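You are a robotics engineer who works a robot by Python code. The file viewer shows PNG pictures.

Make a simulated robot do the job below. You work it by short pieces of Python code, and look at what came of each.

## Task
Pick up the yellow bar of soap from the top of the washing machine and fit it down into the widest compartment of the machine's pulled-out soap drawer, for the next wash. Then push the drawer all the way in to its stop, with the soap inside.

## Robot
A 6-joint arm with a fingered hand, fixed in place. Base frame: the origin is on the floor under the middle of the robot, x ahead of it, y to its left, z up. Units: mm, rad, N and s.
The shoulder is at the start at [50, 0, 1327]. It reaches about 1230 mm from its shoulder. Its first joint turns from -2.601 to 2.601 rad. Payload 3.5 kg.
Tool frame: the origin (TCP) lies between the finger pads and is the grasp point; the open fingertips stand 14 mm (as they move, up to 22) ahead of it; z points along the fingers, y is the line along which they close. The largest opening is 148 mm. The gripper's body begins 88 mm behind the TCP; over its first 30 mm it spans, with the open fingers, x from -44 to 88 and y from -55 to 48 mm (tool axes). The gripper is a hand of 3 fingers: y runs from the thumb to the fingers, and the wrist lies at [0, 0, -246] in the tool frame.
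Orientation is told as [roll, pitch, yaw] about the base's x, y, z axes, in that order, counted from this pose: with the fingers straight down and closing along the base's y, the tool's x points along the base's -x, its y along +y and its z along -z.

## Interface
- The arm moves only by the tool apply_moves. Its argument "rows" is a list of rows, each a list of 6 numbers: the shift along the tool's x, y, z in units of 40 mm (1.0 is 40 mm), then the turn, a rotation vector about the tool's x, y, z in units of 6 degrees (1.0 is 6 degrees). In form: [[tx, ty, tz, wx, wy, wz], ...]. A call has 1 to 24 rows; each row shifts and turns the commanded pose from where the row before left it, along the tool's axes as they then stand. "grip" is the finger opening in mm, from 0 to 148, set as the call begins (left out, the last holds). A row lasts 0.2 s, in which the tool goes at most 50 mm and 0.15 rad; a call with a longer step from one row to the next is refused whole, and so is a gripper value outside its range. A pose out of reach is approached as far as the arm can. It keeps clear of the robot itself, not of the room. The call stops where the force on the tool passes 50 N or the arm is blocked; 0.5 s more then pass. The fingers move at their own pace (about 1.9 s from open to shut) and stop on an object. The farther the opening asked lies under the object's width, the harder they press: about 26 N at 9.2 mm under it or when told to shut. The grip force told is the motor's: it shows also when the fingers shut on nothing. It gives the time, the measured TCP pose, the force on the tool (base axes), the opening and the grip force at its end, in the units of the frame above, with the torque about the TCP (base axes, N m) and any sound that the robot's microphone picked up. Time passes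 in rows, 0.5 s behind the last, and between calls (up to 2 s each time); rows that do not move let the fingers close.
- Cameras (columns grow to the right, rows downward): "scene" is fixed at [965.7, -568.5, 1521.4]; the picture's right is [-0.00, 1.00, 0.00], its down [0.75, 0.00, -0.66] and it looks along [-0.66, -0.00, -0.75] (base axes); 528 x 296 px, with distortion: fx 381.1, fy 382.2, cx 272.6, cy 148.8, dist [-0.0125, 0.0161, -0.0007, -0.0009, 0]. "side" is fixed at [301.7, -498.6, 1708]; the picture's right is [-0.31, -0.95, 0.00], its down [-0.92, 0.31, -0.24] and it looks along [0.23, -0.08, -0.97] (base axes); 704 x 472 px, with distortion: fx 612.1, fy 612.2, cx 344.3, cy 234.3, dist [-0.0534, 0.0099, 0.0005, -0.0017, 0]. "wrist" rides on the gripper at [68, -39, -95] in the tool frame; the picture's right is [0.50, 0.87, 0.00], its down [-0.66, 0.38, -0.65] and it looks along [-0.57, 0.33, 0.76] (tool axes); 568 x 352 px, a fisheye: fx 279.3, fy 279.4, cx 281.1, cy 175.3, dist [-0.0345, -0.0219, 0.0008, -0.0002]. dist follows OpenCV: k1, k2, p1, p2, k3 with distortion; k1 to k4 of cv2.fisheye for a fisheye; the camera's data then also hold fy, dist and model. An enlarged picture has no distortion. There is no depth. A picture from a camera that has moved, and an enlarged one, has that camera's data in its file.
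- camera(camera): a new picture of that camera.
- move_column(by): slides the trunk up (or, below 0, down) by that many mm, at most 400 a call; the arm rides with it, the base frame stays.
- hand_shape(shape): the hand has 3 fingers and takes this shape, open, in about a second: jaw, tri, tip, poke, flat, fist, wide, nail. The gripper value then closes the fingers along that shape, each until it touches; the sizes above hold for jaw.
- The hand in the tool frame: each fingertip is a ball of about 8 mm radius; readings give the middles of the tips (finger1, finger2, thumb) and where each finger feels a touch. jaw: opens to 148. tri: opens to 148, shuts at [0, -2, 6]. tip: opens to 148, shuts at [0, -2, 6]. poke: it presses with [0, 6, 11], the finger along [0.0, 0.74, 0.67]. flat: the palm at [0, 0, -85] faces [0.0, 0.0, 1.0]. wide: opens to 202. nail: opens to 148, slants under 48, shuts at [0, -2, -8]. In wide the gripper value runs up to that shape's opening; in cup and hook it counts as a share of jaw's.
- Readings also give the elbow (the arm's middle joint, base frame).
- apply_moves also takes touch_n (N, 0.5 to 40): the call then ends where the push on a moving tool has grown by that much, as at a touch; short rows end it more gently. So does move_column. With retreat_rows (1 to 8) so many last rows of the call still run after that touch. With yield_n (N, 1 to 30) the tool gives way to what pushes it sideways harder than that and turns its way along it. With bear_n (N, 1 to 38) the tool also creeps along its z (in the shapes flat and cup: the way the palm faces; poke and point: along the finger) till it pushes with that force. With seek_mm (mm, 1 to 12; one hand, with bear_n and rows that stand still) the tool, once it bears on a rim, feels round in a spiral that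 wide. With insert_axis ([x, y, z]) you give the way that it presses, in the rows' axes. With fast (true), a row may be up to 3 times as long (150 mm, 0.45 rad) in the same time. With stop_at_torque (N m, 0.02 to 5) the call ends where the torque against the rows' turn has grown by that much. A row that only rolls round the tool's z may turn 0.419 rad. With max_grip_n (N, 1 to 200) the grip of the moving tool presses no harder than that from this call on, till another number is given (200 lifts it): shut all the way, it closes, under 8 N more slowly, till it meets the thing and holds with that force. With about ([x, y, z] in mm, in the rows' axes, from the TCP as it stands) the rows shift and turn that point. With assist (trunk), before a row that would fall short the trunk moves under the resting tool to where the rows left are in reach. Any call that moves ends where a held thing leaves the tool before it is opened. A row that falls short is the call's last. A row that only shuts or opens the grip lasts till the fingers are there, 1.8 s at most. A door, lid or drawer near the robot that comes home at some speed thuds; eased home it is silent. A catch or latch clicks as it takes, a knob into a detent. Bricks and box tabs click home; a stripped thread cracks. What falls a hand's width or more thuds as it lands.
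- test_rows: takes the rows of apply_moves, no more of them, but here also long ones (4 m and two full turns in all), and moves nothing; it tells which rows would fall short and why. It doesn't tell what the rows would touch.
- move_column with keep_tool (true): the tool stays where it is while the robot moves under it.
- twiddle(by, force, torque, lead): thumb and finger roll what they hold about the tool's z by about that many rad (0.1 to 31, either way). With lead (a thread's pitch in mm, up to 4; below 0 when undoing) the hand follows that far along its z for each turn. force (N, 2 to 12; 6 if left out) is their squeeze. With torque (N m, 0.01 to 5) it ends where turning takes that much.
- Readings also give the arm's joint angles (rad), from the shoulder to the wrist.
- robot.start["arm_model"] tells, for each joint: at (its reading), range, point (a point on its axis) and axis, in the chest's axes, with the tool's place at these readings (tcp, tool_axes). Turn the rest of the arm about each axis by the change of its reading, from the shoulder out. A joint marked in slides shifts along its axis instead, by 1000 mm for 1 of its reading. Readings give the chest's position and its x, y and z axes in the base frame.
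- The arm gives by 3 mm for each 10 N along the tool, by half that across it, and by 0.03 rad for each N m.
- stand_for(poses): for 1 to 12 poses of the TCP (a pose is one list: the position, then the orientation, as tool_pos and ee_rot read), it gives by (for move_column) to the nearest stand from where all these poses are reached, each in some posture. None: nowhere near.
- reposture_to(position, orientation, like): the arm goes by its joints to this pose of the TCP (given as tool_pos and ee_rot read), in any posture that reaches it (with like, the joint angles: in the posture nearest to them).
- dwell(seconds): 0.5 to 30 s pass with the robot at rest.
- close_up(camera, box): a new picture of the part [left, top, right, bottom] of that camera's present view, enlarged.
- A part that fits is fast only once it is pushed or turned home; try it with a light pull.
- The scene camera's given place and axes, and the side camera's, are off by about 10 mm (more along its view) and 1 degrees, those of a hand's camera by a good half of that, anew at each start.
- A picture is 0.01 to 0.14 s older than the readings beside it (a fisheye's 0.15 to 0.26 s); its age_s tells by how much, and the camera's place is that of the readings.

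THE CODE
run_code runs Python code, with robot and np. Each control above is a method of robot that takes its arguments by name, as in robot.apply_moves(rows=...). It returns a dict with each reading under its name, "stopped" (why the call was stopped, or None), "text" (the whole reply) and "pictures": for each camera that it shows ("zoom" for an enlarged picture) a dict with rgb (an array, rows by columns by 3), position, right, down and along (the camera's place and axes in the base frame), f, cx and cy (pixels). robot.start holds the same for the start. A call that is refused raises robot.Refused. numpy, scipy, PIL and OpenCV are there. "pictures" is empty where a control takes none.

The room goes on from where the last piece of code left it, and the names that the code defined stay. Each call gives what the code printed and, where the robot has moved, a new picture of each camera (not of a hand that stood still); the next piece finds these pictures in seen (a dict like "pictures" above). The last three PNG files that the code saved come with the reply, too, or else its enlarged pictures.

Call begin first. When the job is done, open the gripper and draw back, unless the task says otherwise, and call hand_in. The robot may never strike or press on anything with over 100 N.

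Request:
begin()

```text
The code runs in /workdir/runs/start0.
time_s: 0.0
tool_pos: [276.0, -527.4, 1080.7]
ee_rot: [0.0, 0.001, -0.001]
force: [-0.9, -0.4, -0.1]
torque: [0.04, 0.01, 0.01]
finger_gap: 147.7
gripper_force: 0.1
shape: jaw
fingertips: [[71.5, 41.4, 6.4], [-72.0, 41.2, 6.7], [-0.1, -82.2, 5.0]]
joint angles: [1.166, 0.0, 0.066, 0.066, 0.0, -1.571, -2.737]
elbow: [237.6, -437.2, 1326.4]
trunk travel left (down, up): [-842.0, 128.0]
chest position: [0.1, -0.6, 1327.0]
chest axes: [[1.0, 0.0, 0.0001], [0.0, 1.0, 0.0], [-0.0001, 0.0, 1.0]]
at 0 s; pictures: scene, wrist, side
```

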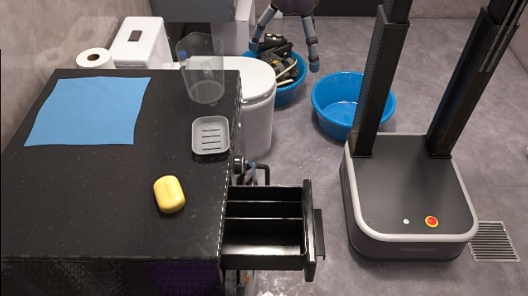

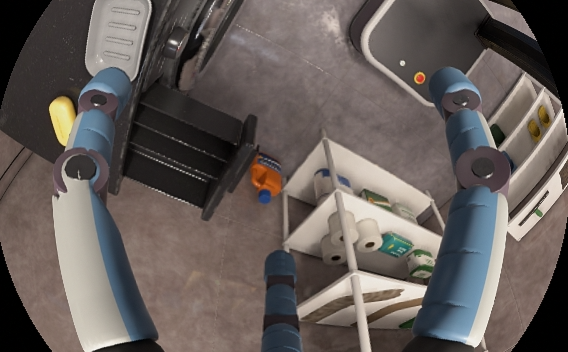

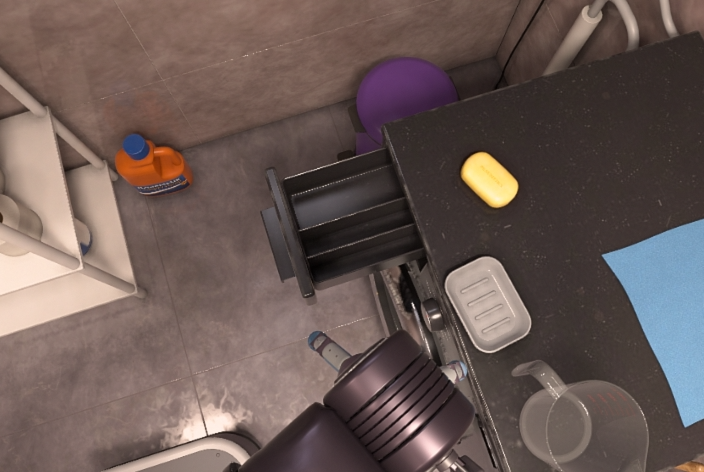

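```python
import cv2, json
from PIL import Image
print({k:(v if k!='pictures' else None) for k,v in robot.start.items()})
for c,p in robot.start['pictures'].items():
    print(c,{k:v for k,v in p.items() if k!='rgb'})
z1=robot.close_up(camera='side',box=[250,110,550,310])
z2=robot.close_up(camera='scene',box=[140,160,340,290])
for z in (z1,z2):
    p=z['pictures']['zoom']; print({k:v for k,v in p.items() if k!='rgb'},p['rgb'].shape)
```

```text
{'stopped': None, 'text': 'time_s: 0.0\ntool_pos: [276.0, -527.4, 1080.7]\nee_rot: [0.0, 0.001, -0.001]\nforce: [-0.9, -0.4, -0.1]\ntorque: [0.04, 0.01, 0.01]\nfinger_gap: 147.7\ngripper_force: 0.1\nshape: jaw\nfingertips: [[71.5, 41.4, 6.4], [-72.0, 41.2, 6.7], [-0.1, -82.2, 5.0]]\njoint angles: [1.166, 0.0, 0.066, 0.066, 0.0, -1.571, -2.737]\nelbow: [237.6, -437.2, 1326.4]\ntrunk travel left (down, up): [-842.0, 128.0]\nchest position: [0.1, -0.6, 1327.0]\nchest axes: [[1.0, 0.0, 0.0001], [0.0, 1.0, 0.0], [-0.0001, 0.0, 1.0]]', 'time_s': 0.0, 'tool_pos': [276.0, -527.4, 1080.7], 'ee_rot': [0.0, 0.001, -0.001], 'force': [-0.9, -0.4, -0.1], 'torque': [0.04, 0.01, 0.01], 'finger_gap': 147.7, 'gripper_force': 0.1, 'shape': 'jaw', 'fingertips': [[71.5, 41.4, 6.4], [-72.0, 41.2, 6.7], [-0.1, -82.2, 5.0]], 'joint angles': [1.166, 0.0, 0.066, 0.066, 0.0, -1.571, -2.737], 'elbow': [237.6, -437.2, 1326.4], 'trunk travel left (down, up)': [-842.0, 128.0], 'chest position': [0.1, -0.6, 1327.0], 'chest axes': [[1.0, 0.0, 0.0001], [0.0, 1.0, 0.0], [-0.0001, 0.0, 1.0]], 'pictures': None, 'arm_model': {'at': [1.16518, 0.0, 0.06667, 0.06667, -0.00017, -1.5708, -2.73598], 'range': [[-2.56563, 2.56563], [0.0, 0.0], [0.0, 0.27925], [0.0, 0.27925], [-2.86234, 2.86234], [-2.00713, 2.00713], [-3.00197, 3.00197]], 'point': [[50.1, 0.0, -109.9], [50.1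, 0.0, 0.1], [202.6, -355.3, 0.1], [236.9, -435.0, 0.1], [236.9, -435.0, 0.1], [276.3, -526.9, 0.1], [276.3, -526.9, -64.9]], 'axis': [[-0.0001, 0.0, -1.0], [0.0, 0.0, 0.0], [0.3945, -0.9189, 0.0], [0.3945, -0.9189, 0.0], [0.3945, -0.9189, 0.0], [-0.9189, -0.3945, 0.0002], [-0.0002, 0.0, -1.0]], 'slides': [False, False, True, True, False, False, False], 'tcp': [276.3, -526.9, -245.6], 'tool_axes': [[-1.0, 0.0, 0.0002], [0.0, 1.0, 0.0], [-0.0002, 0.0, -1.0]]}}
scene {'position': array([ 965.7, -568.5, 1521.4]), 'right': array([-0.0024,  1.    ,  0.    ]), 'down': array([ 0.7541,  0.0018, -0.6567]), 'along': array([-0.6567, -0.0016, -0.7541]), 'f': 381.1, 'cx': 272.6, 'cy': 148.8, 'fy': 382.2, 'dist': array([-0.0125,  0.0161, -0.0007, -0.0009,  0.    ]), 'model': 'radial', 'age_s': 0.019}
wrist {'position': array([ 209.7, -565.5, 1173.8]), 'right': array([-5.008e-01,  8.655e-01,  7.000e-04]), 'down': array([0.6549, 0.3784, 0.6542]), 'along': array([ 0.566 ,  0.328 , -0.7564]), 'f': 279.3, 'cx': 281.1, 'cy': 175.3, 'fy': 279.4, 'dist': array([-0.0345, -0.0219,  0.0008, -0.0002]), 'model': 'fisheye', 'age_s': 0.185}
side {'position': array([ 301.7, -498.6, 1708. ]), 'right': array([-0.3149, -0.9491,  0.    ]), 'down': array([-0.9205,  0.3054, -0.2437]), 'along': array([ 0.2313, -0.0767, -0.9699]), 'f': 612.1, 'cx': 344.3, 'cy': 234.3, 'fy': 612.2, 'dist': array([-0.0534,  0.0099,  0.0005, -0.0017,  0.    ]), 'model': 'radial', 'age_s': 0.027}
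{'position': array([ 301.7, -498.6, 1708. ]), 'right': array([-0.3149, -0.9491,  0.    ]), 'down': array([-0.9205,  0.3054, -0.2437]), 'along': array([ 0.2313, -0.0767, -0.9699]), 'f': 1425.2, 'cx': 219.9, 'cy': 294.1, 'age_s': 0.027} (474, 704, 3)
{'position': array([ 965.7, -568.5, 1521.4]), 'right': array([-0.0024,  1.    ,  0.    ]), 'down': array([ 0.7541,  0.0018, -0.6567]), 'along': array([-0.6567, -0.0016, -0.7541]), 'f': 867.8, 'cx': 338.1, 'cy': -25.5, 'age_s': 0.019} (296, 528, 3)
at 0 s; pictures: 002_zoom.png, 003_zoom.png
```

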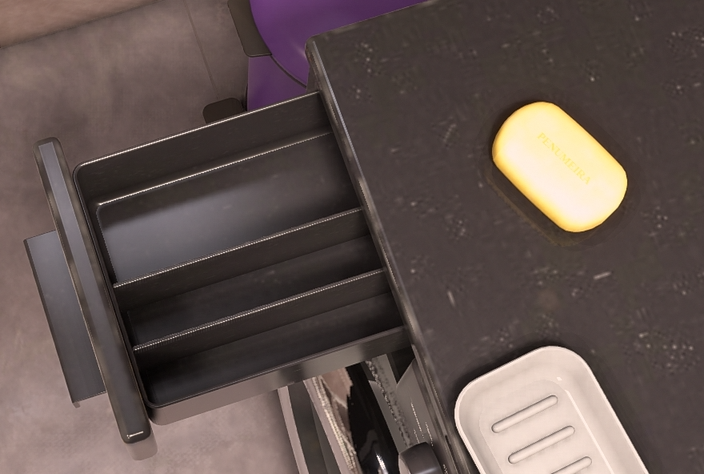

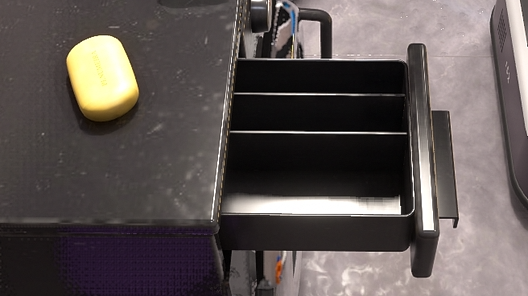

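```python
from scipy.spatial.transform import Rotation as Ro
def ray(p,u,v):
    f=p['f']; fy=p.get('fy',f)
    if 'dist' in p and p.get('model') in('radial','fisheye'):
        K=np.array([[f,0,p['cx']],[0,fy,p['cy']],[0,0,1.]])
        pt=np.array([[[u,v]]],float)
        if p['model']=='fisheye': x,y=cv2.fisheye.undistortPoints(pt,K,np.array(p['dist'],float))[0,0]
        else: x,y=cv2.undistortPoints(pt,K,np.array(p['dist'],float))[0,0]
    else: x,y=(u-p['cx'])/f,(v-p['cy'])/fy
    d=np.array(p['right'])*x+np.array(p['down'])*y+np.array(p['along'])
    return np.array(p['position'],float),d/np.linalg.norm(d)
def proj(p,X):
    X=np.atleast_2d(np.array(X,float))-p['position']
    c=np.stack([X@p['right'],X@p['down'],X@p['along']],1)
    f=p['f']; fy=p.get('fy',f)
    K=np.array([[f,0,p['cx']],[0,fy,p['cy']],[0,0,1.]])
    if p.get('model')=='fisheye': return cv2.fisheye.projectPoints(c[:,None,:],np.zeros(3),np.zeros(3),K,np.array(p['dist'],float))[0][:,0]
    d=np.array(p['dist'],float) if p.get('model')=='radial' else np.zeros(5)
    return cv2.projectPoints(c,np.zeros(3),np.zeros(3),K,d)[0][:,0]
def tri(*obs):
    A=np.zeros((3,3));b=np.zeros(3);rs=[]
    for p,u,v in obs:
        o,d=ray(p,u,v);M=np.eye(3)-np.outer(d,d);A+=M;b+=M@o;rs.append((o,M))
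    X=np.linalg.solve(A,b)
    return X.round(1),[round(float(np.linalg.norm(M@(X-o))),1) for o,M in rs]
def onz(p,u,v,z):
    o,d=ray(p,u,v);return (o+d*(z-o[2])/d[2]).round(1)
S=z1['pictures']['zoom'];C=z2['pictures']['zoom']
for n,a,b in [('soap',(562,163),(102,72)),('mach corner',(309,40),(217,224)),('div1 front',(115,286),(405,133)),('div1 back',(361,209),(230,131)),('div2 front',(135,349),(404,95)),('div2 back',(384,270),(234,93)),('far wall back',(320,91),(221,214)),('far wall front',(78,167),(412,213)),('panel far',(45,141),(429,230)),('panel near',(133,438),(417,44))]:
    print(n,tri((S,*a),(C,*b)))
```

```text
soap (array([ 514.3, -788.6,  868.9]), [4.3, 4.3])
mach corner (array([ 650.9, -672.3,  847. ]), [3.2, 3.2])
div1 front (array([ 542.7, -506.6,  809.2]), [0.1, 0.1])
div1 back (array([ 541.3, -673.5,  810.6]), [2.5, 2.5])
div2 front (array([ 499.1, -505.9,  807.2]), [0.4, 0.4])
div2 back (array([ 497.8, -673.7,  808.9]), [2.8, 2.8])
far wall back (array([ 626.7, -674.1,  815. ]), [2.9, 2.9])
far wall front (array([ 626.2, -506.3,  816. ]), [1.2, 1.2])
panel far (array([ 646.4, -492.2,  825.9]), [0.2, 0.2])
panel near (array([ 443.1, -489. ,  814.6]), [1.2, 1.2])
at 0 s; pictures: none, as the robot has not moved
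```

```python
R0=np.diag([-1.,1,-1])
def Rof(rpy): return Ro.from_euler('xyz',rpy).as_matrix()@R0
def rpyof(R): return Ro.from_matrix(R@R0.T).as_euler('xyz')
last=dict(robot.start)
def show(r):
    print({k:r[k] for k in r if k in('time_s','stopped','tool_pos','ee_rot','force','torque','finger_gap','gripper_force','fingertips','joint angles') or k not in robot.start})
def do(**kw):
    global last
    last=robot.apply_moves(**kw); return last
def rows_to(pos,R=None,step=30,rstep=0.1,p0=None,Rs=None):
    p0=np.array(last['tool_pos'] if p0 is None else p0,float); Rs=Rof(last['ee_rot']) if Rs is None else Rs
    if R is None: R=Rs
    d=np.array(pos,float)-p0; w=Ro.from_matrix(Rs.T@R).as_rotvec()
    n=int(max(1,np.ceil(np.linalg.norm(d)/step),np.ceil(np.linalg.norm(w)/rstep)))
    rows=[];Rc=Rs
    for i in range(n):
        rows.append(list(Rc.T@d/n/40)+list(w/n/np.radians(6)))
        Rc=Rc@Ro.from_rotvec(w/n).as_matrix()
    return [[float(x) for x in r] for r in rows]
def go(pos,rpy=None,step=30,rstep=0.1,**kw):
    rows=rows_to(pos,None if rpy is None else Rof(rpy),step,rstep)
    for i in range(0,len(rows),24):
        r=do(rows=rows[i:i+24],**kw)
        if r['stopped']: break
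    show(r); return r
Z=[[0.]*6]
for g in (110,90,70,50,30):
    r=do(rows=Z*3,grip=g); print(g,r['finger_gap'],r['fingertips'])
for s in ('tri','tip','nail'):
    r=robot.hand_shape(shape=s); print(s,r['fingertips'])
    for g in (80,55):
        r=do(rows=Z*4,grip=g); print(g,r['finger_gap'],r['fingertips'])
r=robot.hand_shape(shape='jaw'); last=r; print(r['text'])
```

```text
110 110.0 [[55.3, 31.2, 5.7], [-55.0, 31.3, 6.4], [-0.4, -62.4, 6.9]]
90 89.5 [[44.3, 26.4, 5.7], [-45.3, 26.6, 5.4], [0.7, -53.2, 5.9]]
70 69.2 [[36.8, 20.8, 6.2], [-36.9, 20.9, 6.1], [-0.4, -42.7, 6.3]]
50 49.4 [[28.3, 16.2, 5.8], [-28.3, 16.2, 5.9], [-0.3, -31.8, 6.0]]
30 29.9 [[18.7, 12.2, 4.9], [-19.3, 10.7, 4.3], [-0.1, -21.9, 6.4]]
tri [[69.9, 39.5, 6.1], [-69.6, 40.4, 6.7], [-0.1, -81.1, 5.9]]
80 80.0 [[41.0, 25.0, 6.0], [-41.3, 23.3, 6.3], [0.0, -48.3, 5.9]]
55 53.7 [[30.3, 18.1, 6.3], [-29.5, 18.8, 6.4], [0.1, -34.4, 5.6]]
tip [[70.0, 40.0, 5.4], [-69.8, 40.6, 6.5], [-0.7, -81.2, 6.4]]
80 79.3 [[40.7, 24.5, 6.4], [-41.0, 24.0, 6.3], [0.0, -48.1, 5.4]]
55 54.1 [[29.8, 16.5, 5.4], [-30.1, 17.8, 6.1], [0.7, -34.5, 6.3]]
nail [[70.4, 40.2, 6.8], [-70.0, 39.9, 6.3], [-0.6, -79.3, 5.7]]
80 79.5 [[40.7, 24.6, 5.5], [-41.0, 23.6, 6.5], [-0.2, -47.7, 6.6]]
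55 54.9 [[31.1, 17.9, -4.0], [-30.9, 18.0, -3.4], [0.2, -35.1, -4.6]]
time_s: 23.5
tool_pos: [276.0, -527.4, 1080.7]
ee_rot: [0.0, 0.001, -0.001]
force: [-0.3, 0.0, 0.2]
torque: [0.02, -0.02, 0.02]
finger_gap: 141.1
gripper_force: 0.1
shape: jaw
fingertips: [[70.0, 40.0, 6.6], [-69.8, 39.9, 6.9], [-0.3, -80.4, 5.8]]
joint angles: [1.166, 0.0, 0.066, 0.066, 0.0, -1.571, -2.737]
elbow: [237.6, -437.2, 1326.4]
trunk travel left (down, up): [-842.0, 128.0]
chest position: [0.1, -0.7, 1327.0]
chest axes: [[1.0, 0.0, 0.0001], [0.0, 1.0, 0.0], [-0.0001, 0.0, 1.0]]
at 24 s; pictures: scene, wrist, side
```

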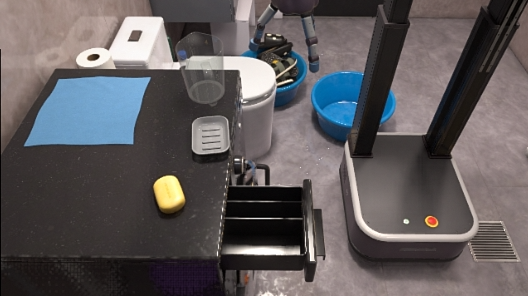

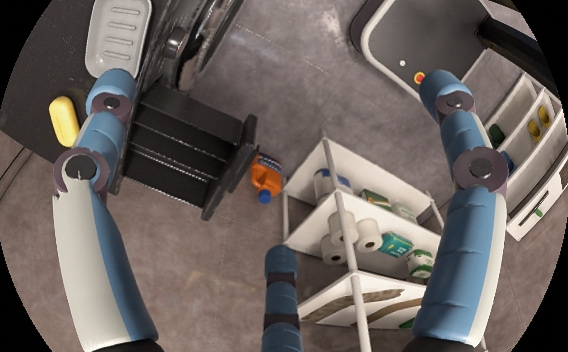

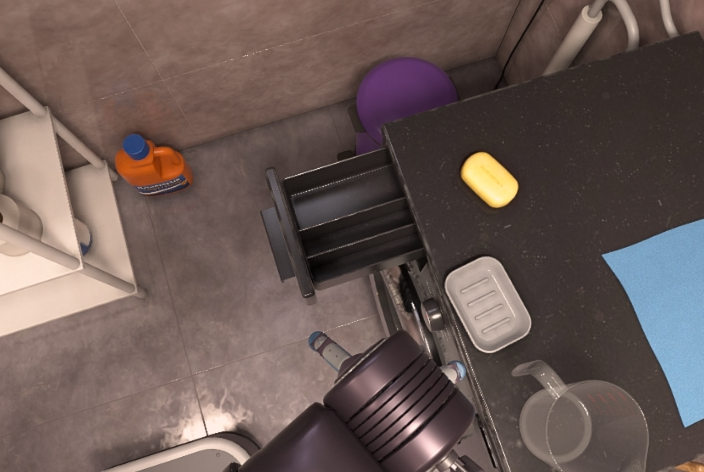

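```python
r=go([490,-640,960],[0,0,0],grip=148)
W1=robot.camera(camera='wrist')['pictures']['wrist']
def save(p,name,s=2,box=None):
    im=Image.fromarray(np.asarray(p['rgb']).astype(np.uint8))
    if box: im=im.crop(box)
    im.resize((int(im.width*s),int(im.height*s)),Image.BICUBIC).save(name)
save(W1,'w1.png',2.5)
```

```text
{'stopped': None, 'time_s': 24.1, 'tool_pos': [277.3, -528.7, 1080.6], 'ee_rot': [0.0, 0.001, -0.001], 'force': [-0.2, -0.1, 0.6], 'torque': [0.02, 0.01, -0.01], 'finger_gap': 147.8, 'gripper_force': 0.1, 'fingertips': [[70.5, 41.4, 6.5], [-70.9, 40.1, 6.4], [0.2, -81.2, 6.3]], 'joint angles': [1.162, 0.0, 0.068, 0.068, 0.0, -1.571, -2.733], 'out of reach, approached as far as the arm can': "row 1 (row 1: the arm can't take that pose from this posture; short by 26.0 mm and 0.0 rad)", "joints allow a turn about the tool's z of": [5.585, -0.175]}
at 24 s; pictures: scene, wrist, side, w1.png
```

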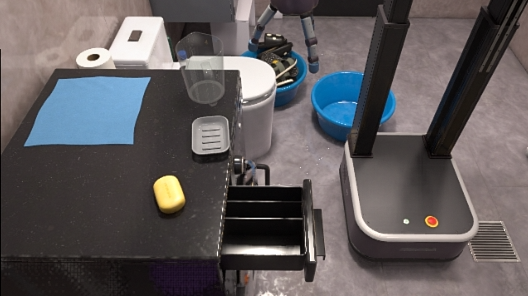

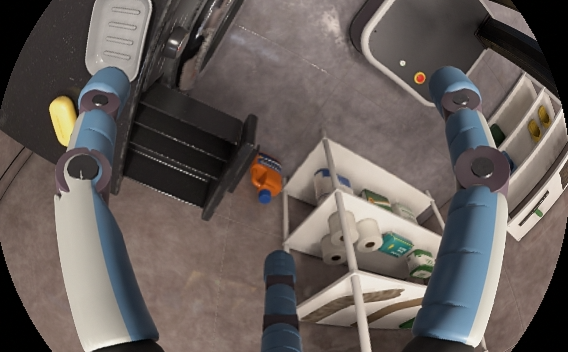

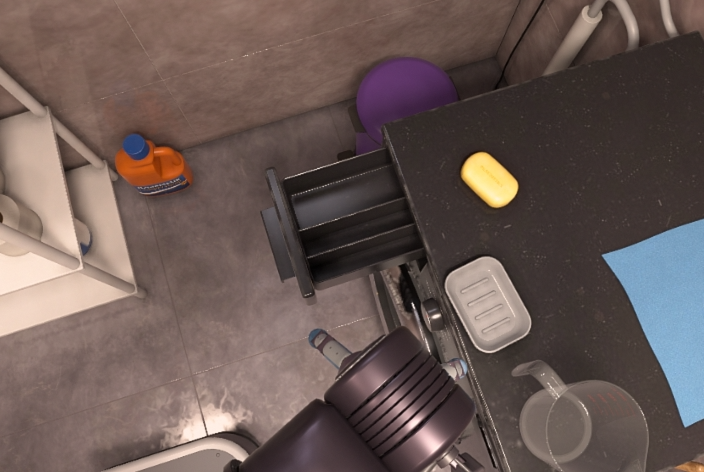

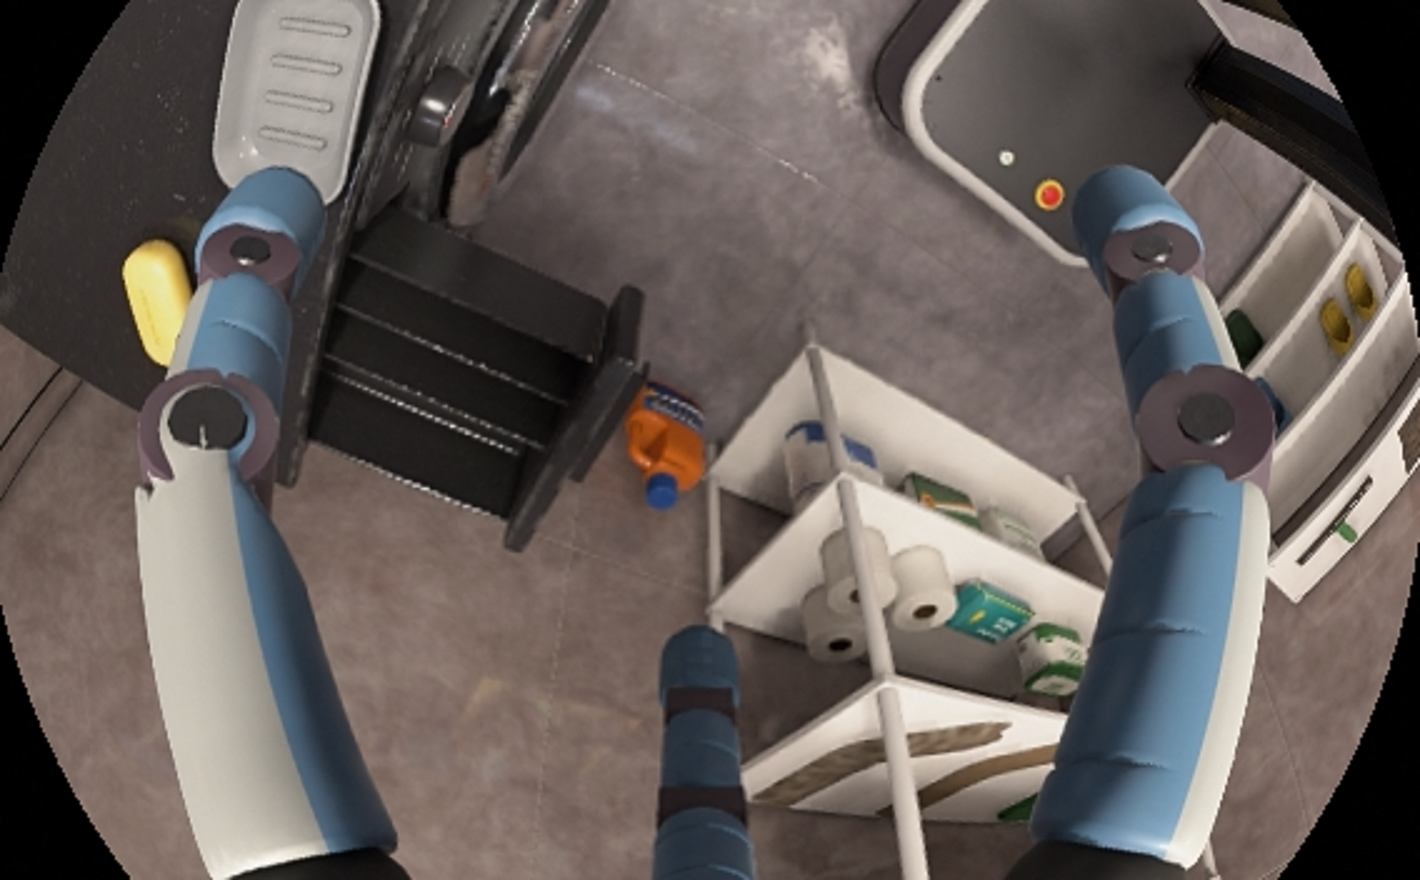

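```python
print(r['text'])
for tgt in ([490,-640,1080.6],[277.3,-528.7,1060],[277.3,-528.7,1000]):
    t=robot.test_rows(rows=rows_to(tgt)); print(tgt,t['text'])
print(robot.stand_for(poses=[[490,-640,960,0,0,0]])['text'])
```

```text
time_s: 24.1
tool_pos: [277.3, -528.7, 1080.6]
ee_rot: [0.0, 0.001, -0.001]
force: [-0.2, -0.1, 0.6]
torque: [0.02, 0.01, -0.01]
finger_gap: 147.8
gripper_force: 0.1
shape: jaw
fingertips: [[70.5, 41.4, 6.5], [-70.9, 40.1, 6.4], [0.2, -81.2, 6.3]]
joint angles: [1.162, 0.0, 0.068, 0.068, 0.0, -1.571, -2.733]
elbow: [239.7, -436.8, 1325.8]
out of reach, approached as far as the arm can: row 1 (row 1: the arm can't take that pose from this posture; short by 26.0 mm and 0.0 rad)
joints allow a turn about the tool's z of: [5.585, -0.175]
trunk travel left (down, up): [-842.0, 128.0]
chest position: [0.2, -0.7, 1327.0]
chest axes: [[1.0, 0.0, 0.0], [0.0, 1.0, 0.0001], [0.0, -0.0001, 1.0]]
[490, -640, 1080.6] every row is in reach
fingertips at the last pose, as now bent (base frame): [[419.0, -597.0, 1075.0], [561.0, -597.0, 1075.0], [490.0, -720.0, 1075.0]]
[277.3, -528.7, 1060] would fall short: row 1 (row 1: the arm can't take that pose from this posture; short by 20.0 mm and 0.0 rad; no clear posture reaches the last pose from here; with assist the robot looks for a place from which the rows are in reach)
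fingertips at the last pose, as now bent (base frame): [[207.0, -487.0, 1055.0], [349.0, -487.0, 1055.0], [278.0, -610.0, 1055.0]]
[277.3, -528.7, 1000] would fall short: row 1, 2, 3 (row 1: the arm can't take that pose from this posture; short by 26.0 mm and 0.0 rad; no clear posture reaches the last pose from here; with assist the robot looks for a place from which the rows are in reach)
fingertips at the last pose, as now bent (base frame): [[207.0, -487.0, 995.0], [349.0, -487.0, 995.0], [278.0, -610.0, 995.0]]
by: None
at 24 s; pictures: scene, wrist, side
```

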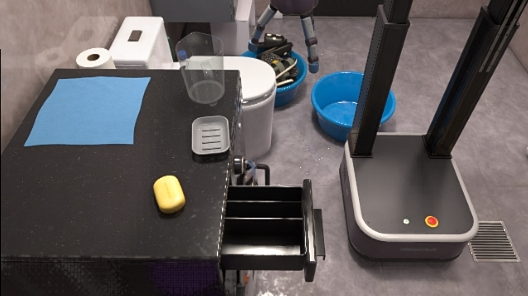

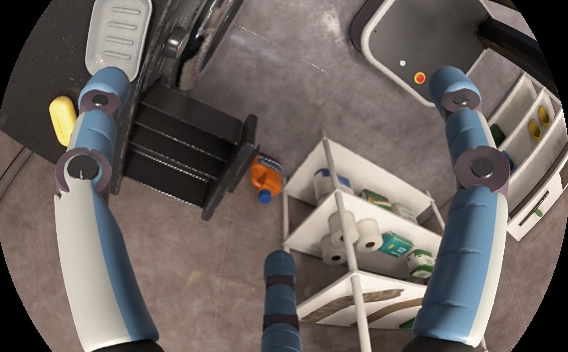

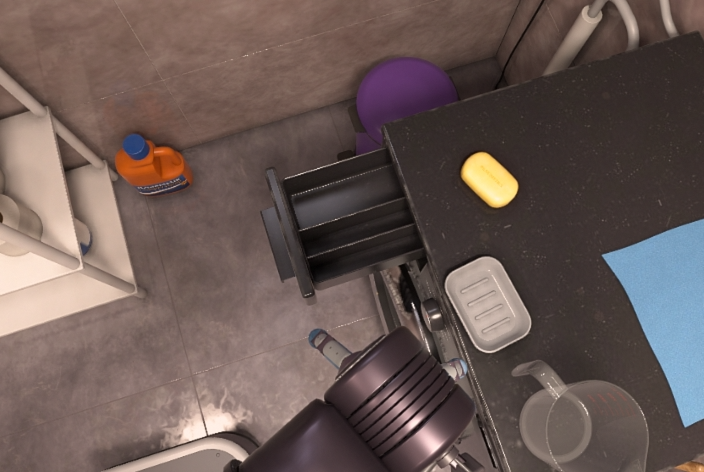

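```python
def goxy(x,y,yaw=None,**kw):
    return go([x,y,last['tool_pos'][2]],[0,0,last['ee_rot'][2] if yaw is None else yaw],**kw)
def col(by,**kw):
    global last
    last=robot.move_column(by=float(by),**kw); show(last); return last
def goz(z,**kw): return col(z-last['tool_pos'][2],**kw)
goxy(510,-620,0)
goz(950)
W1=robot.camera(camera='wrist')['pictures']['wrist']
save(W1,'w1.png',2.5)
```

```text
{'stopped': None, 'time_s': 26.8, 'tool_pos': [509.0, -618.4, 1081.6], 'ee_rot': [0.0, 0.001, -0.001], 'force': [0.4, -0.7, 1.4], 'torque': [0.0, -0.04, -0.03], 'finger_gap': 147.8, 'gripper_force': 0.0, 'fingertips': [[70.5, 41.4, 6.5], [-70.9, 40.1, 6.4], [0.2, -81.2, 6.3]], 'joint angles': [0.932, 0.0, 0.166, 0.166, 0.0, -1.571, -2.503], "joints allow a turn about the tool's z of": [5.411, -0.349]}
{'stopped': None, 'time_s': 28.9, 'tool_pos': [510.2, -618.8, 949.8], 'ee_rot': [0.0, 0.001, -0.001], 'force': [-0.6, -0.8, 0.2], 'torque': [0.04, 0.02, 0.0], 'finger_gap': 147.8, 'gripper_force': 0.1, 'fingertips': [[70.5, 41.4, 6.5], [-70.9, 40.1, 6.4], [0.2, -81.2, 6.3]], 'joint angles': [0.932, 0.0, 0.166, 0.166, 0.0, -1.571, -2.503]}
at 29 s; pictures: scene, wrist, side, w1.png
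```

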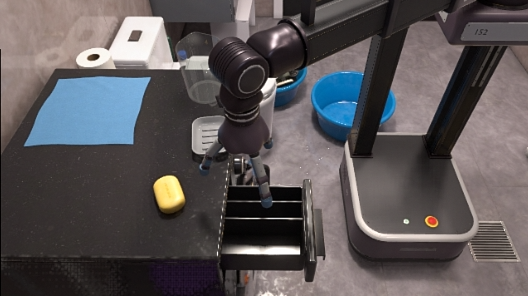

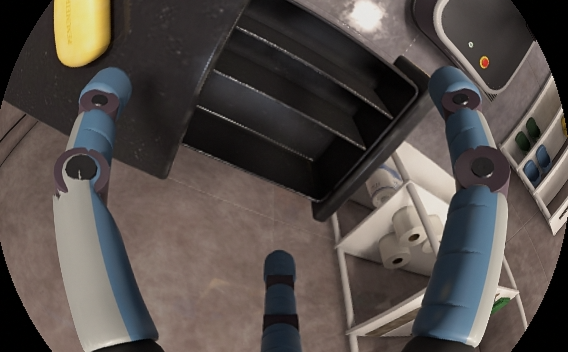

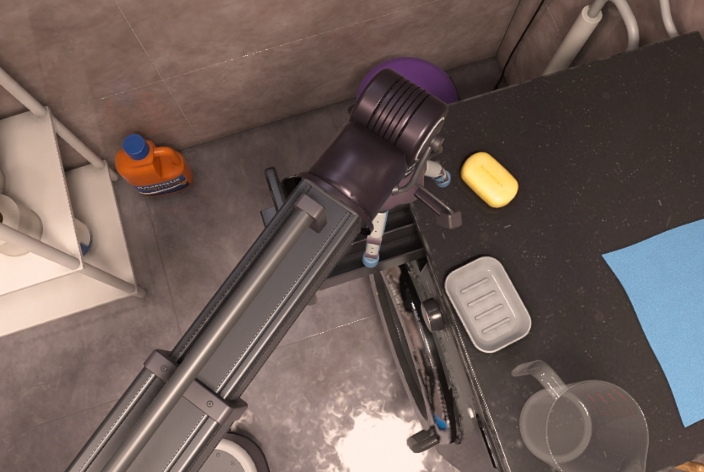

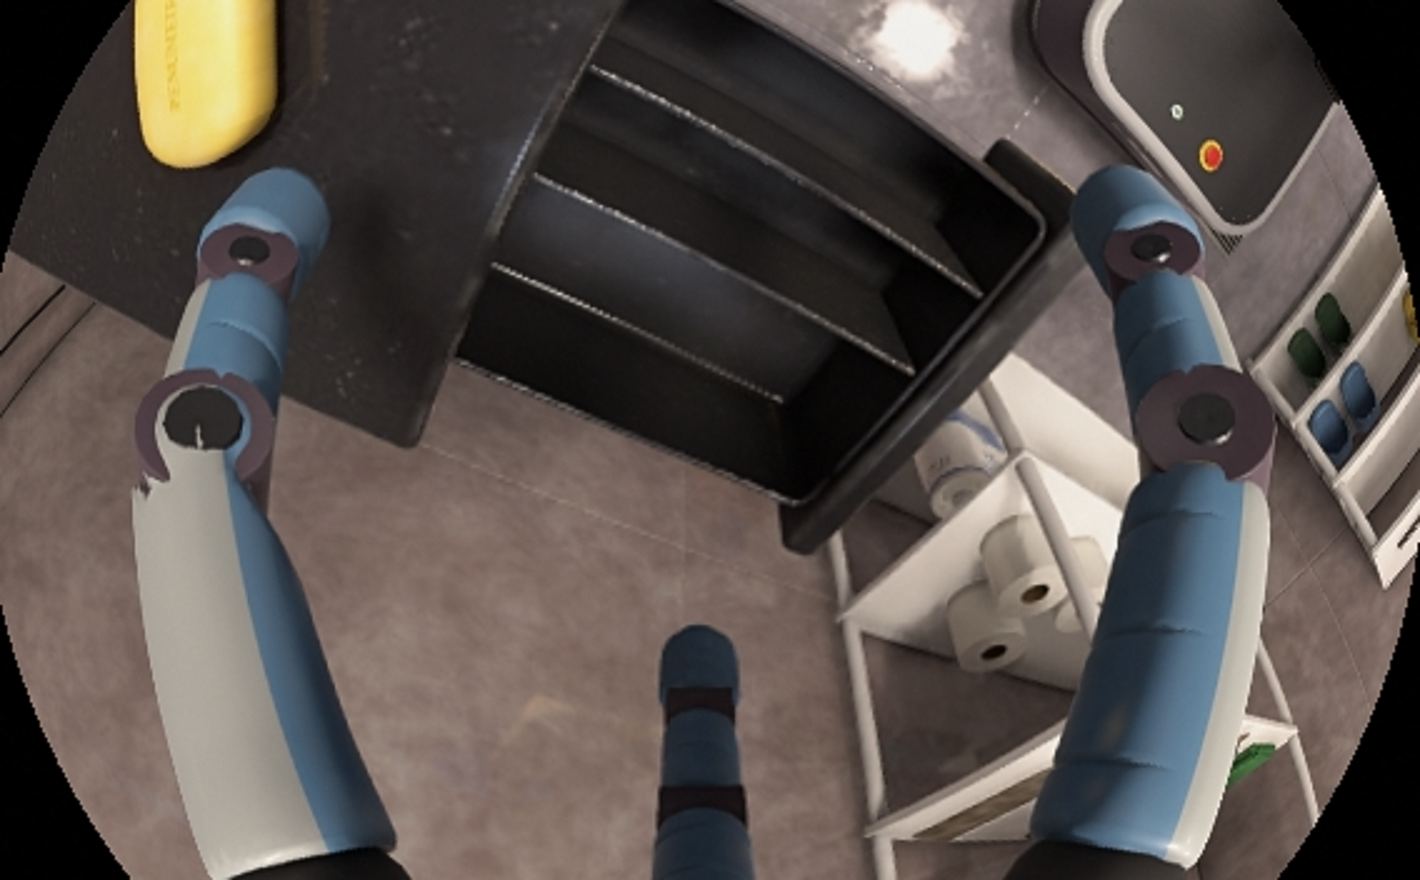

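```python
def wcam():
    robot.dwell(seconds=0.5)
    return robot.camera(camera='wrist')['pictures']['wrist']
goxy(615,-600,0); W2=wcam(); save(W2,'w2.png',2.5)
goxy(560,-790,0); W3=wcam(); save(W3,'w3.png',2.5)
goxy(470,-810,0); W4=wcam(); save(W4,'w4.png',2.5)
```

```text
{'stopped': None, 'time_s': 30.2, 'tool_pos': [613.8, -601.4, 949.3], 'ee_rot': [0.0, 0.002, -0.001], 'force': [-0.5, 0.4, 0.5], 'torque': [0.06, 0.02, -0.04], 'finger_gap': 147.8, 'gripper_force': 0.1, 'fingertips': [[70.5, 41.4, 6.5], [-70.9, 40.1, 6.4], [0.2, -81.2, 6.3]], 'joint angles': [0.817, 0.0, 0.192, 0.192, -0.002, -1.571, -2.386], "joints allow a turn about the tool's z of": [5.236, -0.524]}
{'stopped': None, 'time_s': 32.6, 'tool_pos': [560.3, -789.2, 949.7], 'ee_rot': [0.002, 0.001, -0.001], 'force': [0.4, -0.1, -0.4], 'torque': [0.03, 0.01, 0.01], 'finger_gap': 147.8, 'gripper_force': 0.0, 'fingertips': [[70.5, 41.4, 6.5], [-70.9, 40.1, 6.4], [0.2, -81.2, 6.3]], 'joint angles': [0.997, 0.0, 0.25, 0.25, 0.002, -1.573, -2.567], "joints allow a turn about the tool's z of": [5.585, -0.349]}
{'stopped': None, 'time_s': 34.3, 'tool_pos': [470.4, -809.7, 950.0], 'ee_rot': [0.0, -0.001, -0.001], 'force': [-0.7, 0.5, -0.4], 'torque': [0.01, 0.03, 0.01], 'finger_gap': 147.8, 'gripper_force': 0.1, 'fingertips': [[70.5, 41.4, 6.5], [-70.9, 40.1, 6.4], [0.2, -81.2, 6.3]], 'joint angles': [1.093, 0.0, 0.236, 0.236, 0.002, -1.571, -2.663], "joints allow a turn about the tool's z of": [5.585, -0.349]}
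at 35 s; pictures: scene, wrist, side, w2.png, w3.png, w4.png
```

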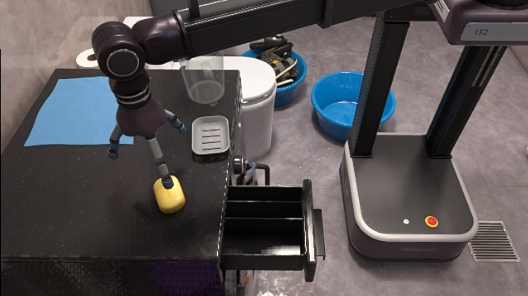

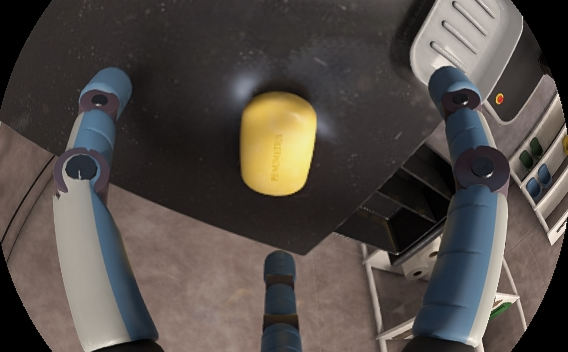

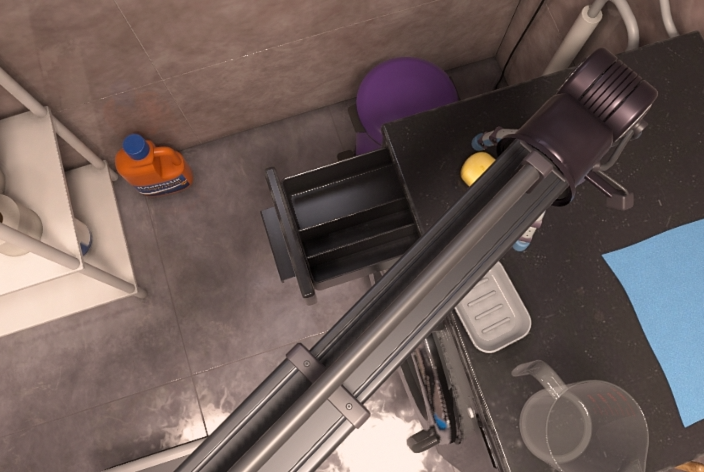

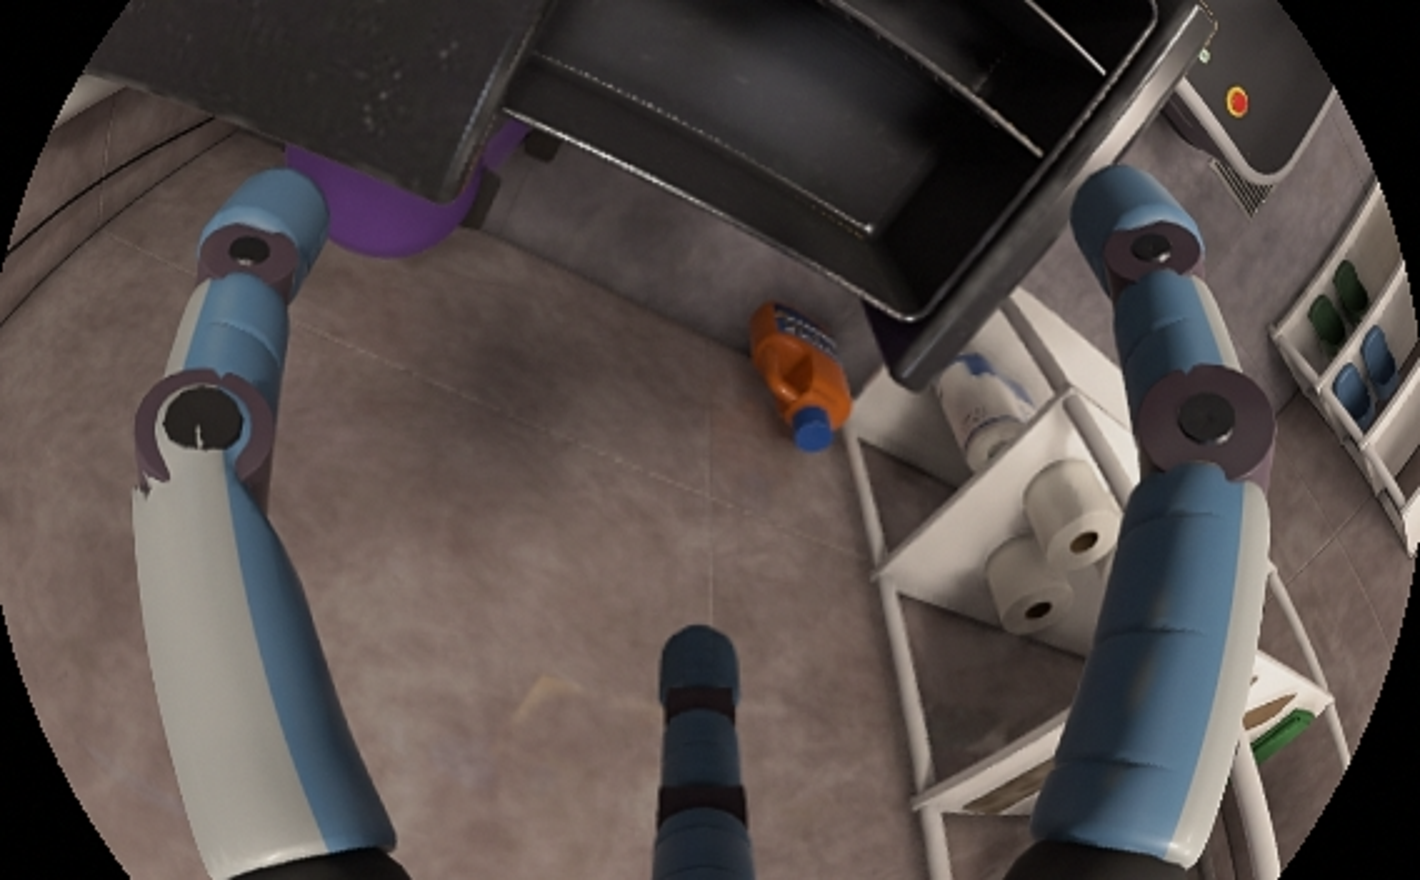

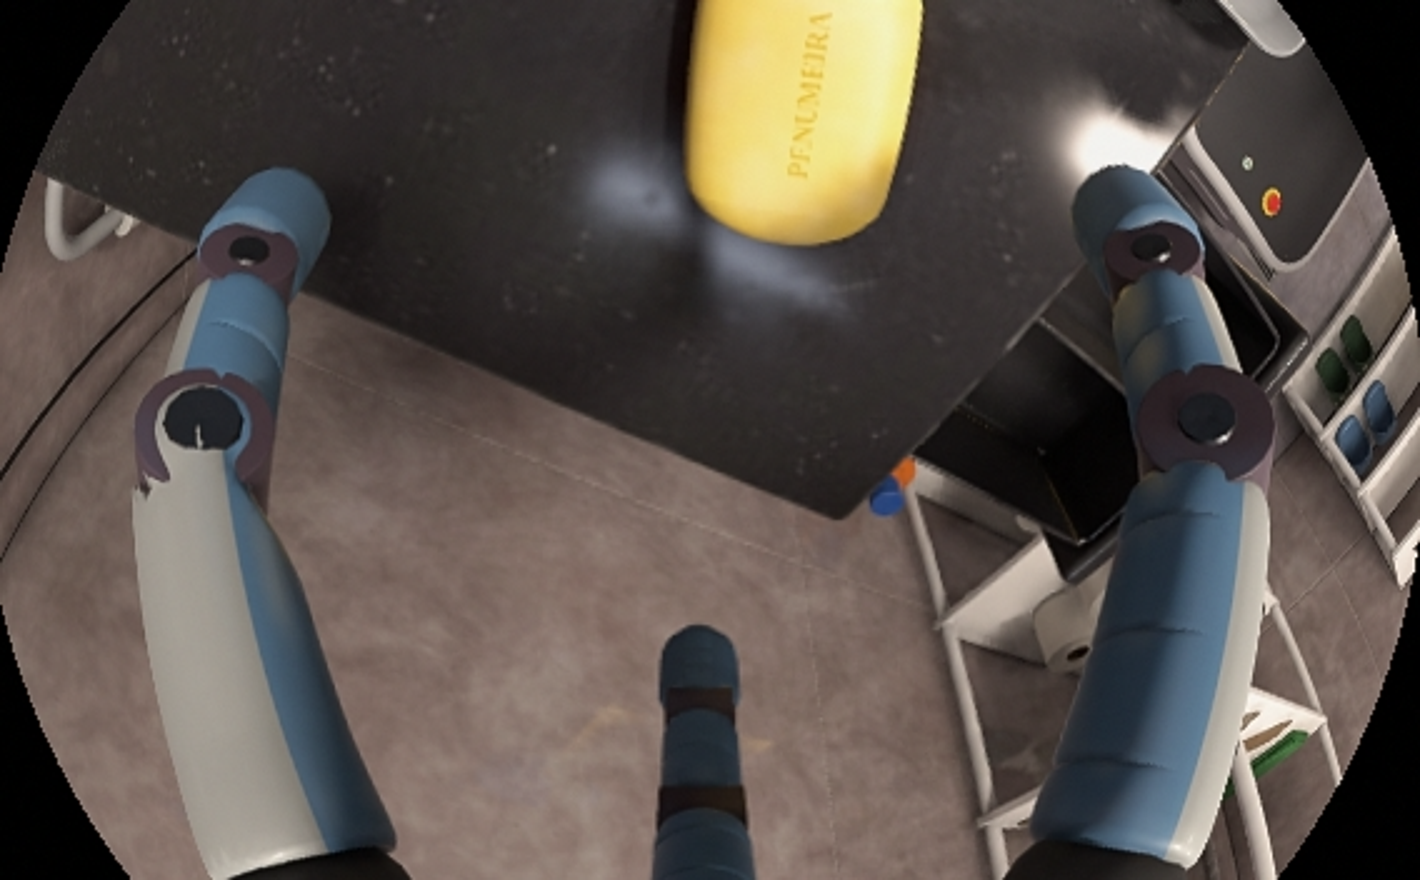

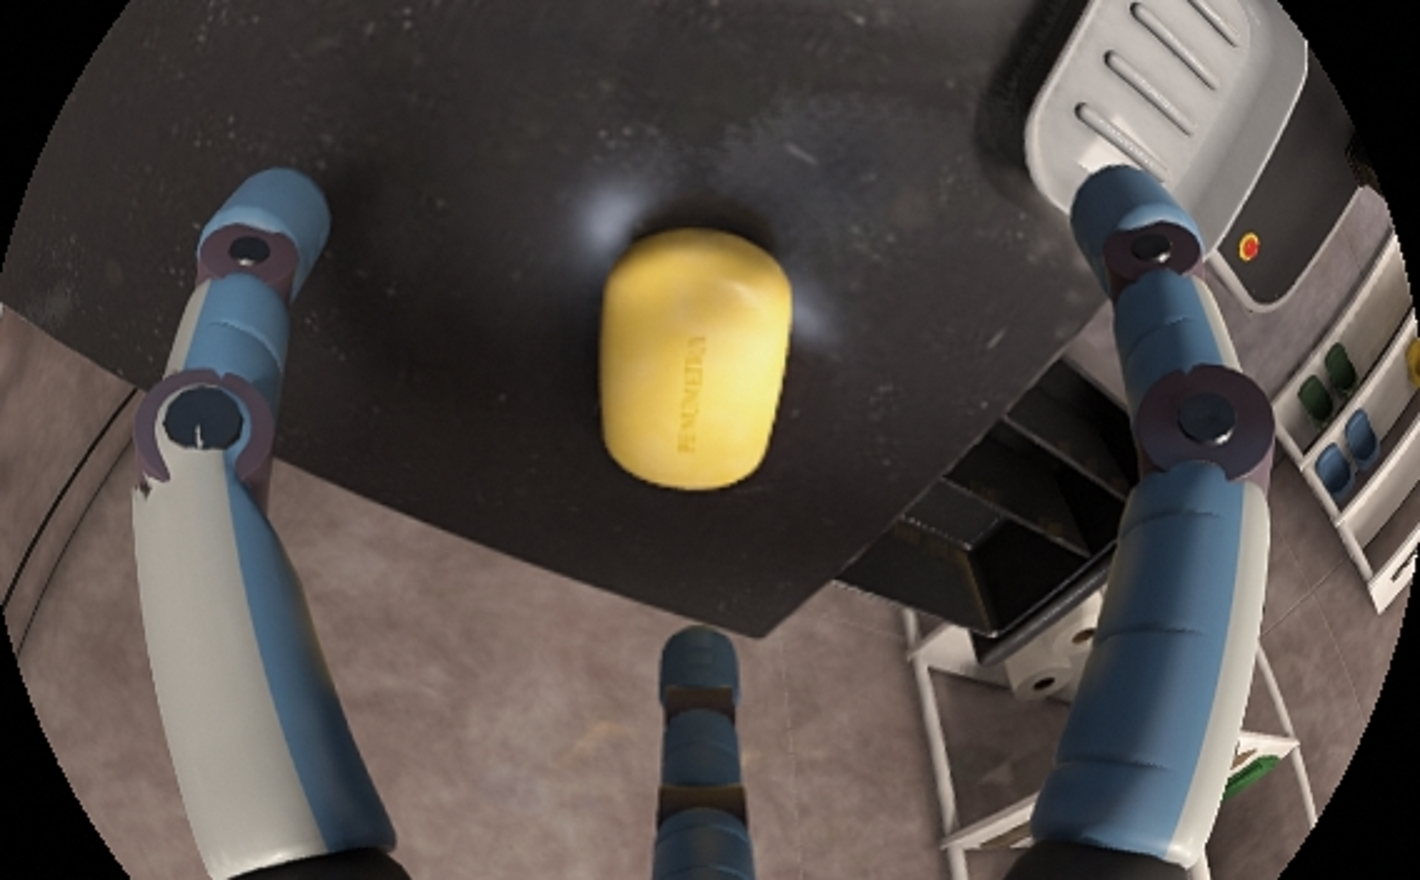

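```python
def w(p,u,v,s=2.5): return (p,(u+0.5)/s-0.5,(v+0.5)/s-0.5)
print('floor far front',tri(w(W1,782,401),w(W2,871,231),w(W3,1042,452),w(W4,970,548)))
print('rim far front',tri(w(W1,800,503),w(W2,912,320),w(W3,1082,545),w(W4,996,636)))
print('div1 front',tri(w(W1,914,373),w(W2,1042,154),w(W4,1090,556)))
print('div2 front',tri(w(W1,981,297),w(W2,1106,73)))
print('far rim back',tri(w(W1,457,360),w(W2,504,111)))
print('mach corner',tri(w(W1,410,446),w(W2,447,203),w(W3,842,520),w(W4,762,638)))
print('panel corner',tri(w(W1,803,553),w(W2,912,390),w(W3,1072,583),w(W4,985,667)))
print('text P',tri(w(W3,798,177),w(W4,686,452),w(W1,174,108)))
print('text A',tri(w(W3,822,14),w(W4,698,338)))
def soapmask(p):
    hsv=cv2.cvtColor(np.asarray(p['rgb']).astype(np.uint8),cv2.COLOR_RGB2HSV)
    m=((hsv[...,0]>15)&(hsv[...,0]<38)&(hsv[...,1]>45)&(hsv[...,2]>120)).astype(np.uint8)
    n,l,st,ce=cv2.connectedComponentsWithStats(m); i=1+np.argmax(st[1:,4]); m=(l==i).astype(np.uint8)
    c=max(cv2.findContours(m,cv2.RETR_EXTERNAL,cv2.CHAIN_APPROX_NONE)[0],key=len)[:,0]
    return c
for nm,p in (('S',S),('C',C),('W4',W4)):
    c=soapmask(p)
    for z in (860,865,870):
        P=np.array([onz(p,u,v,z)[:2] for u,v in c],np.float32)
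        print(nm,z,cv2.minAreaRect(P))
```

```text
floor far front (array([ 619.7, -506.6,  742.9]), [1.3, 1.2, 1.0, 0.3])
rim far front (array([ 623.4, -501.4,  815.1]), [1.0, 1.2, 1.4, 0.4])
div1 front (array([ 538.3, -501.5,  811.4]), [1.1, 0.8, 0.7])
div2 front (array([ 494.1, -501.9,  813. ]), [0.7, 0.7])
far rim back (array([ 622.5, -670.4,  818.9]), [1.4, 1.4])
mach corner (array([ 648. , -673. ,  848.5]), [0.4, 0.4, 1.1, 0.8])
panel corner (array([ 648.4, -482.8,  820. ]), [1.6, 1.4, 0.6, 2.1])
text P (array([ 529.7, -781.8,  881.6]), [1.4, 0.8, 0.7])
text A (array([ 493. , -798.3,  878.1]), [0.5, 0.5])
S 860 ((516.082763671875, -793.482177734375), (88.15814971923828, 59.43888854980469), 25.559965133666992)
S 865 ((514.8133544921875, -791.7415161132812), (87.62077331542969, 59.1251106262207), 25.560060501098633)
S 870 ((513.5718994140625, -790.020751953125), (87.10509490966797, 58.716949462890625), 25.610387802124023)
C 860 ((509.96844482421875, -788.0506591796875), (88.98419952392578, 54.8868408203125), 24.444034576416016)
C 865 ((513.4751586914062, -786.4781494140625), (88.50692749023438, 54.37428283691406), 25.740278244018555)
C 870 ((516.887451171875, -784.77001953125), (87.70216369628906, 54.024749755859375), 25.114749908447266)
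W4 860 ((517.4608154296875, -786.7772216796875), (98.81217193603516, 57.760223388671875), 24.9044189453125)
W4 865 ((514.322265625, -788.5263061523438), (96.06148529052734, 56.10478973388672), 25.016639709472656)
W4 870 ((511.09197998046875, -790.2593383789062), (93.37259674072266, 54.46123123168945), 24.65567398071289)
at 35 s; pictures: none, as the robot has not moved
```

```python
goxy(560,-600,0)
outs=[]
for g in (148,70,50):
    do(rows=Z*5,grip=g); print(last['fingertips'])
    uv=proj(robot.start['pictures']['scene'],np.array(last['tool_pos'])+[0,0,45])[0]
    z=robot.close_up(camera='scene',box=[int(uv[0]-80),int(uv[1]-45),int(uv[0]+80),int(uv[1]+45)])['pictures']['zoom']
    outs.append(z)
    im=cv2.resize(np.asarray(z['rgb']).astype(np.uint8),None,fx=2.5,fy=2.5,interpolation=cv2.INTER_CUBIC)
    T=np.array(last['tool_pos'])
    for yy in range(-100,1,10):
        for zz in range(-20,101,10):
            q=(proj(z,T+[0,yy,zz])[0]+0.5)*2.5-0.5
            cv2.circle(im,(int(q[0]),int(q[1])),2,(255,0,0) if (yy%50==0 or zz%50==0) else (255,255,0),-1)
    Image.fromarray(im).save(f'f{g}.png')
```

```text
{'stopped': None, 'time_s': 36.8, 'tool_pos': [558.8, -599.9, 949.8], 'ee_rot': [-0.004, -0.007, 0.006], 'force': [-0.4, 0.1, 0.6], 'torque': [-0.01, 0.01, 0.01], 'finger_gap': 147.8, 'gripper_force': 0.0, 'fingertips': [[70.8, 40.5, 6.4], [-70.9, 40.1, 6.4], [0.2, -81.2, 6.3]], 'joint angles': [0.869, 0.0, 0.173, 0.173, 0.003, -1.564, -2.447], "joints allow a turn about the tool's z of": [5.411, -0.524]}
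[[70.8, 40.5, 6.4], [-70.9, 40.1, 6.4], [0.2, -81.2, 6.3]]
[[37.4, 20.5, 6.0], [-37.1, 20.5, 6.0], [-0.8, -42.1, 6.2]]
[[28.1, 16.6, 6.2], [-27.6, 15.8, 6.2], [0.0, -33.0, 6.2]]
at 43 s; pictures: scene, wrist, side, f148.png, f70.png, f50.png
```

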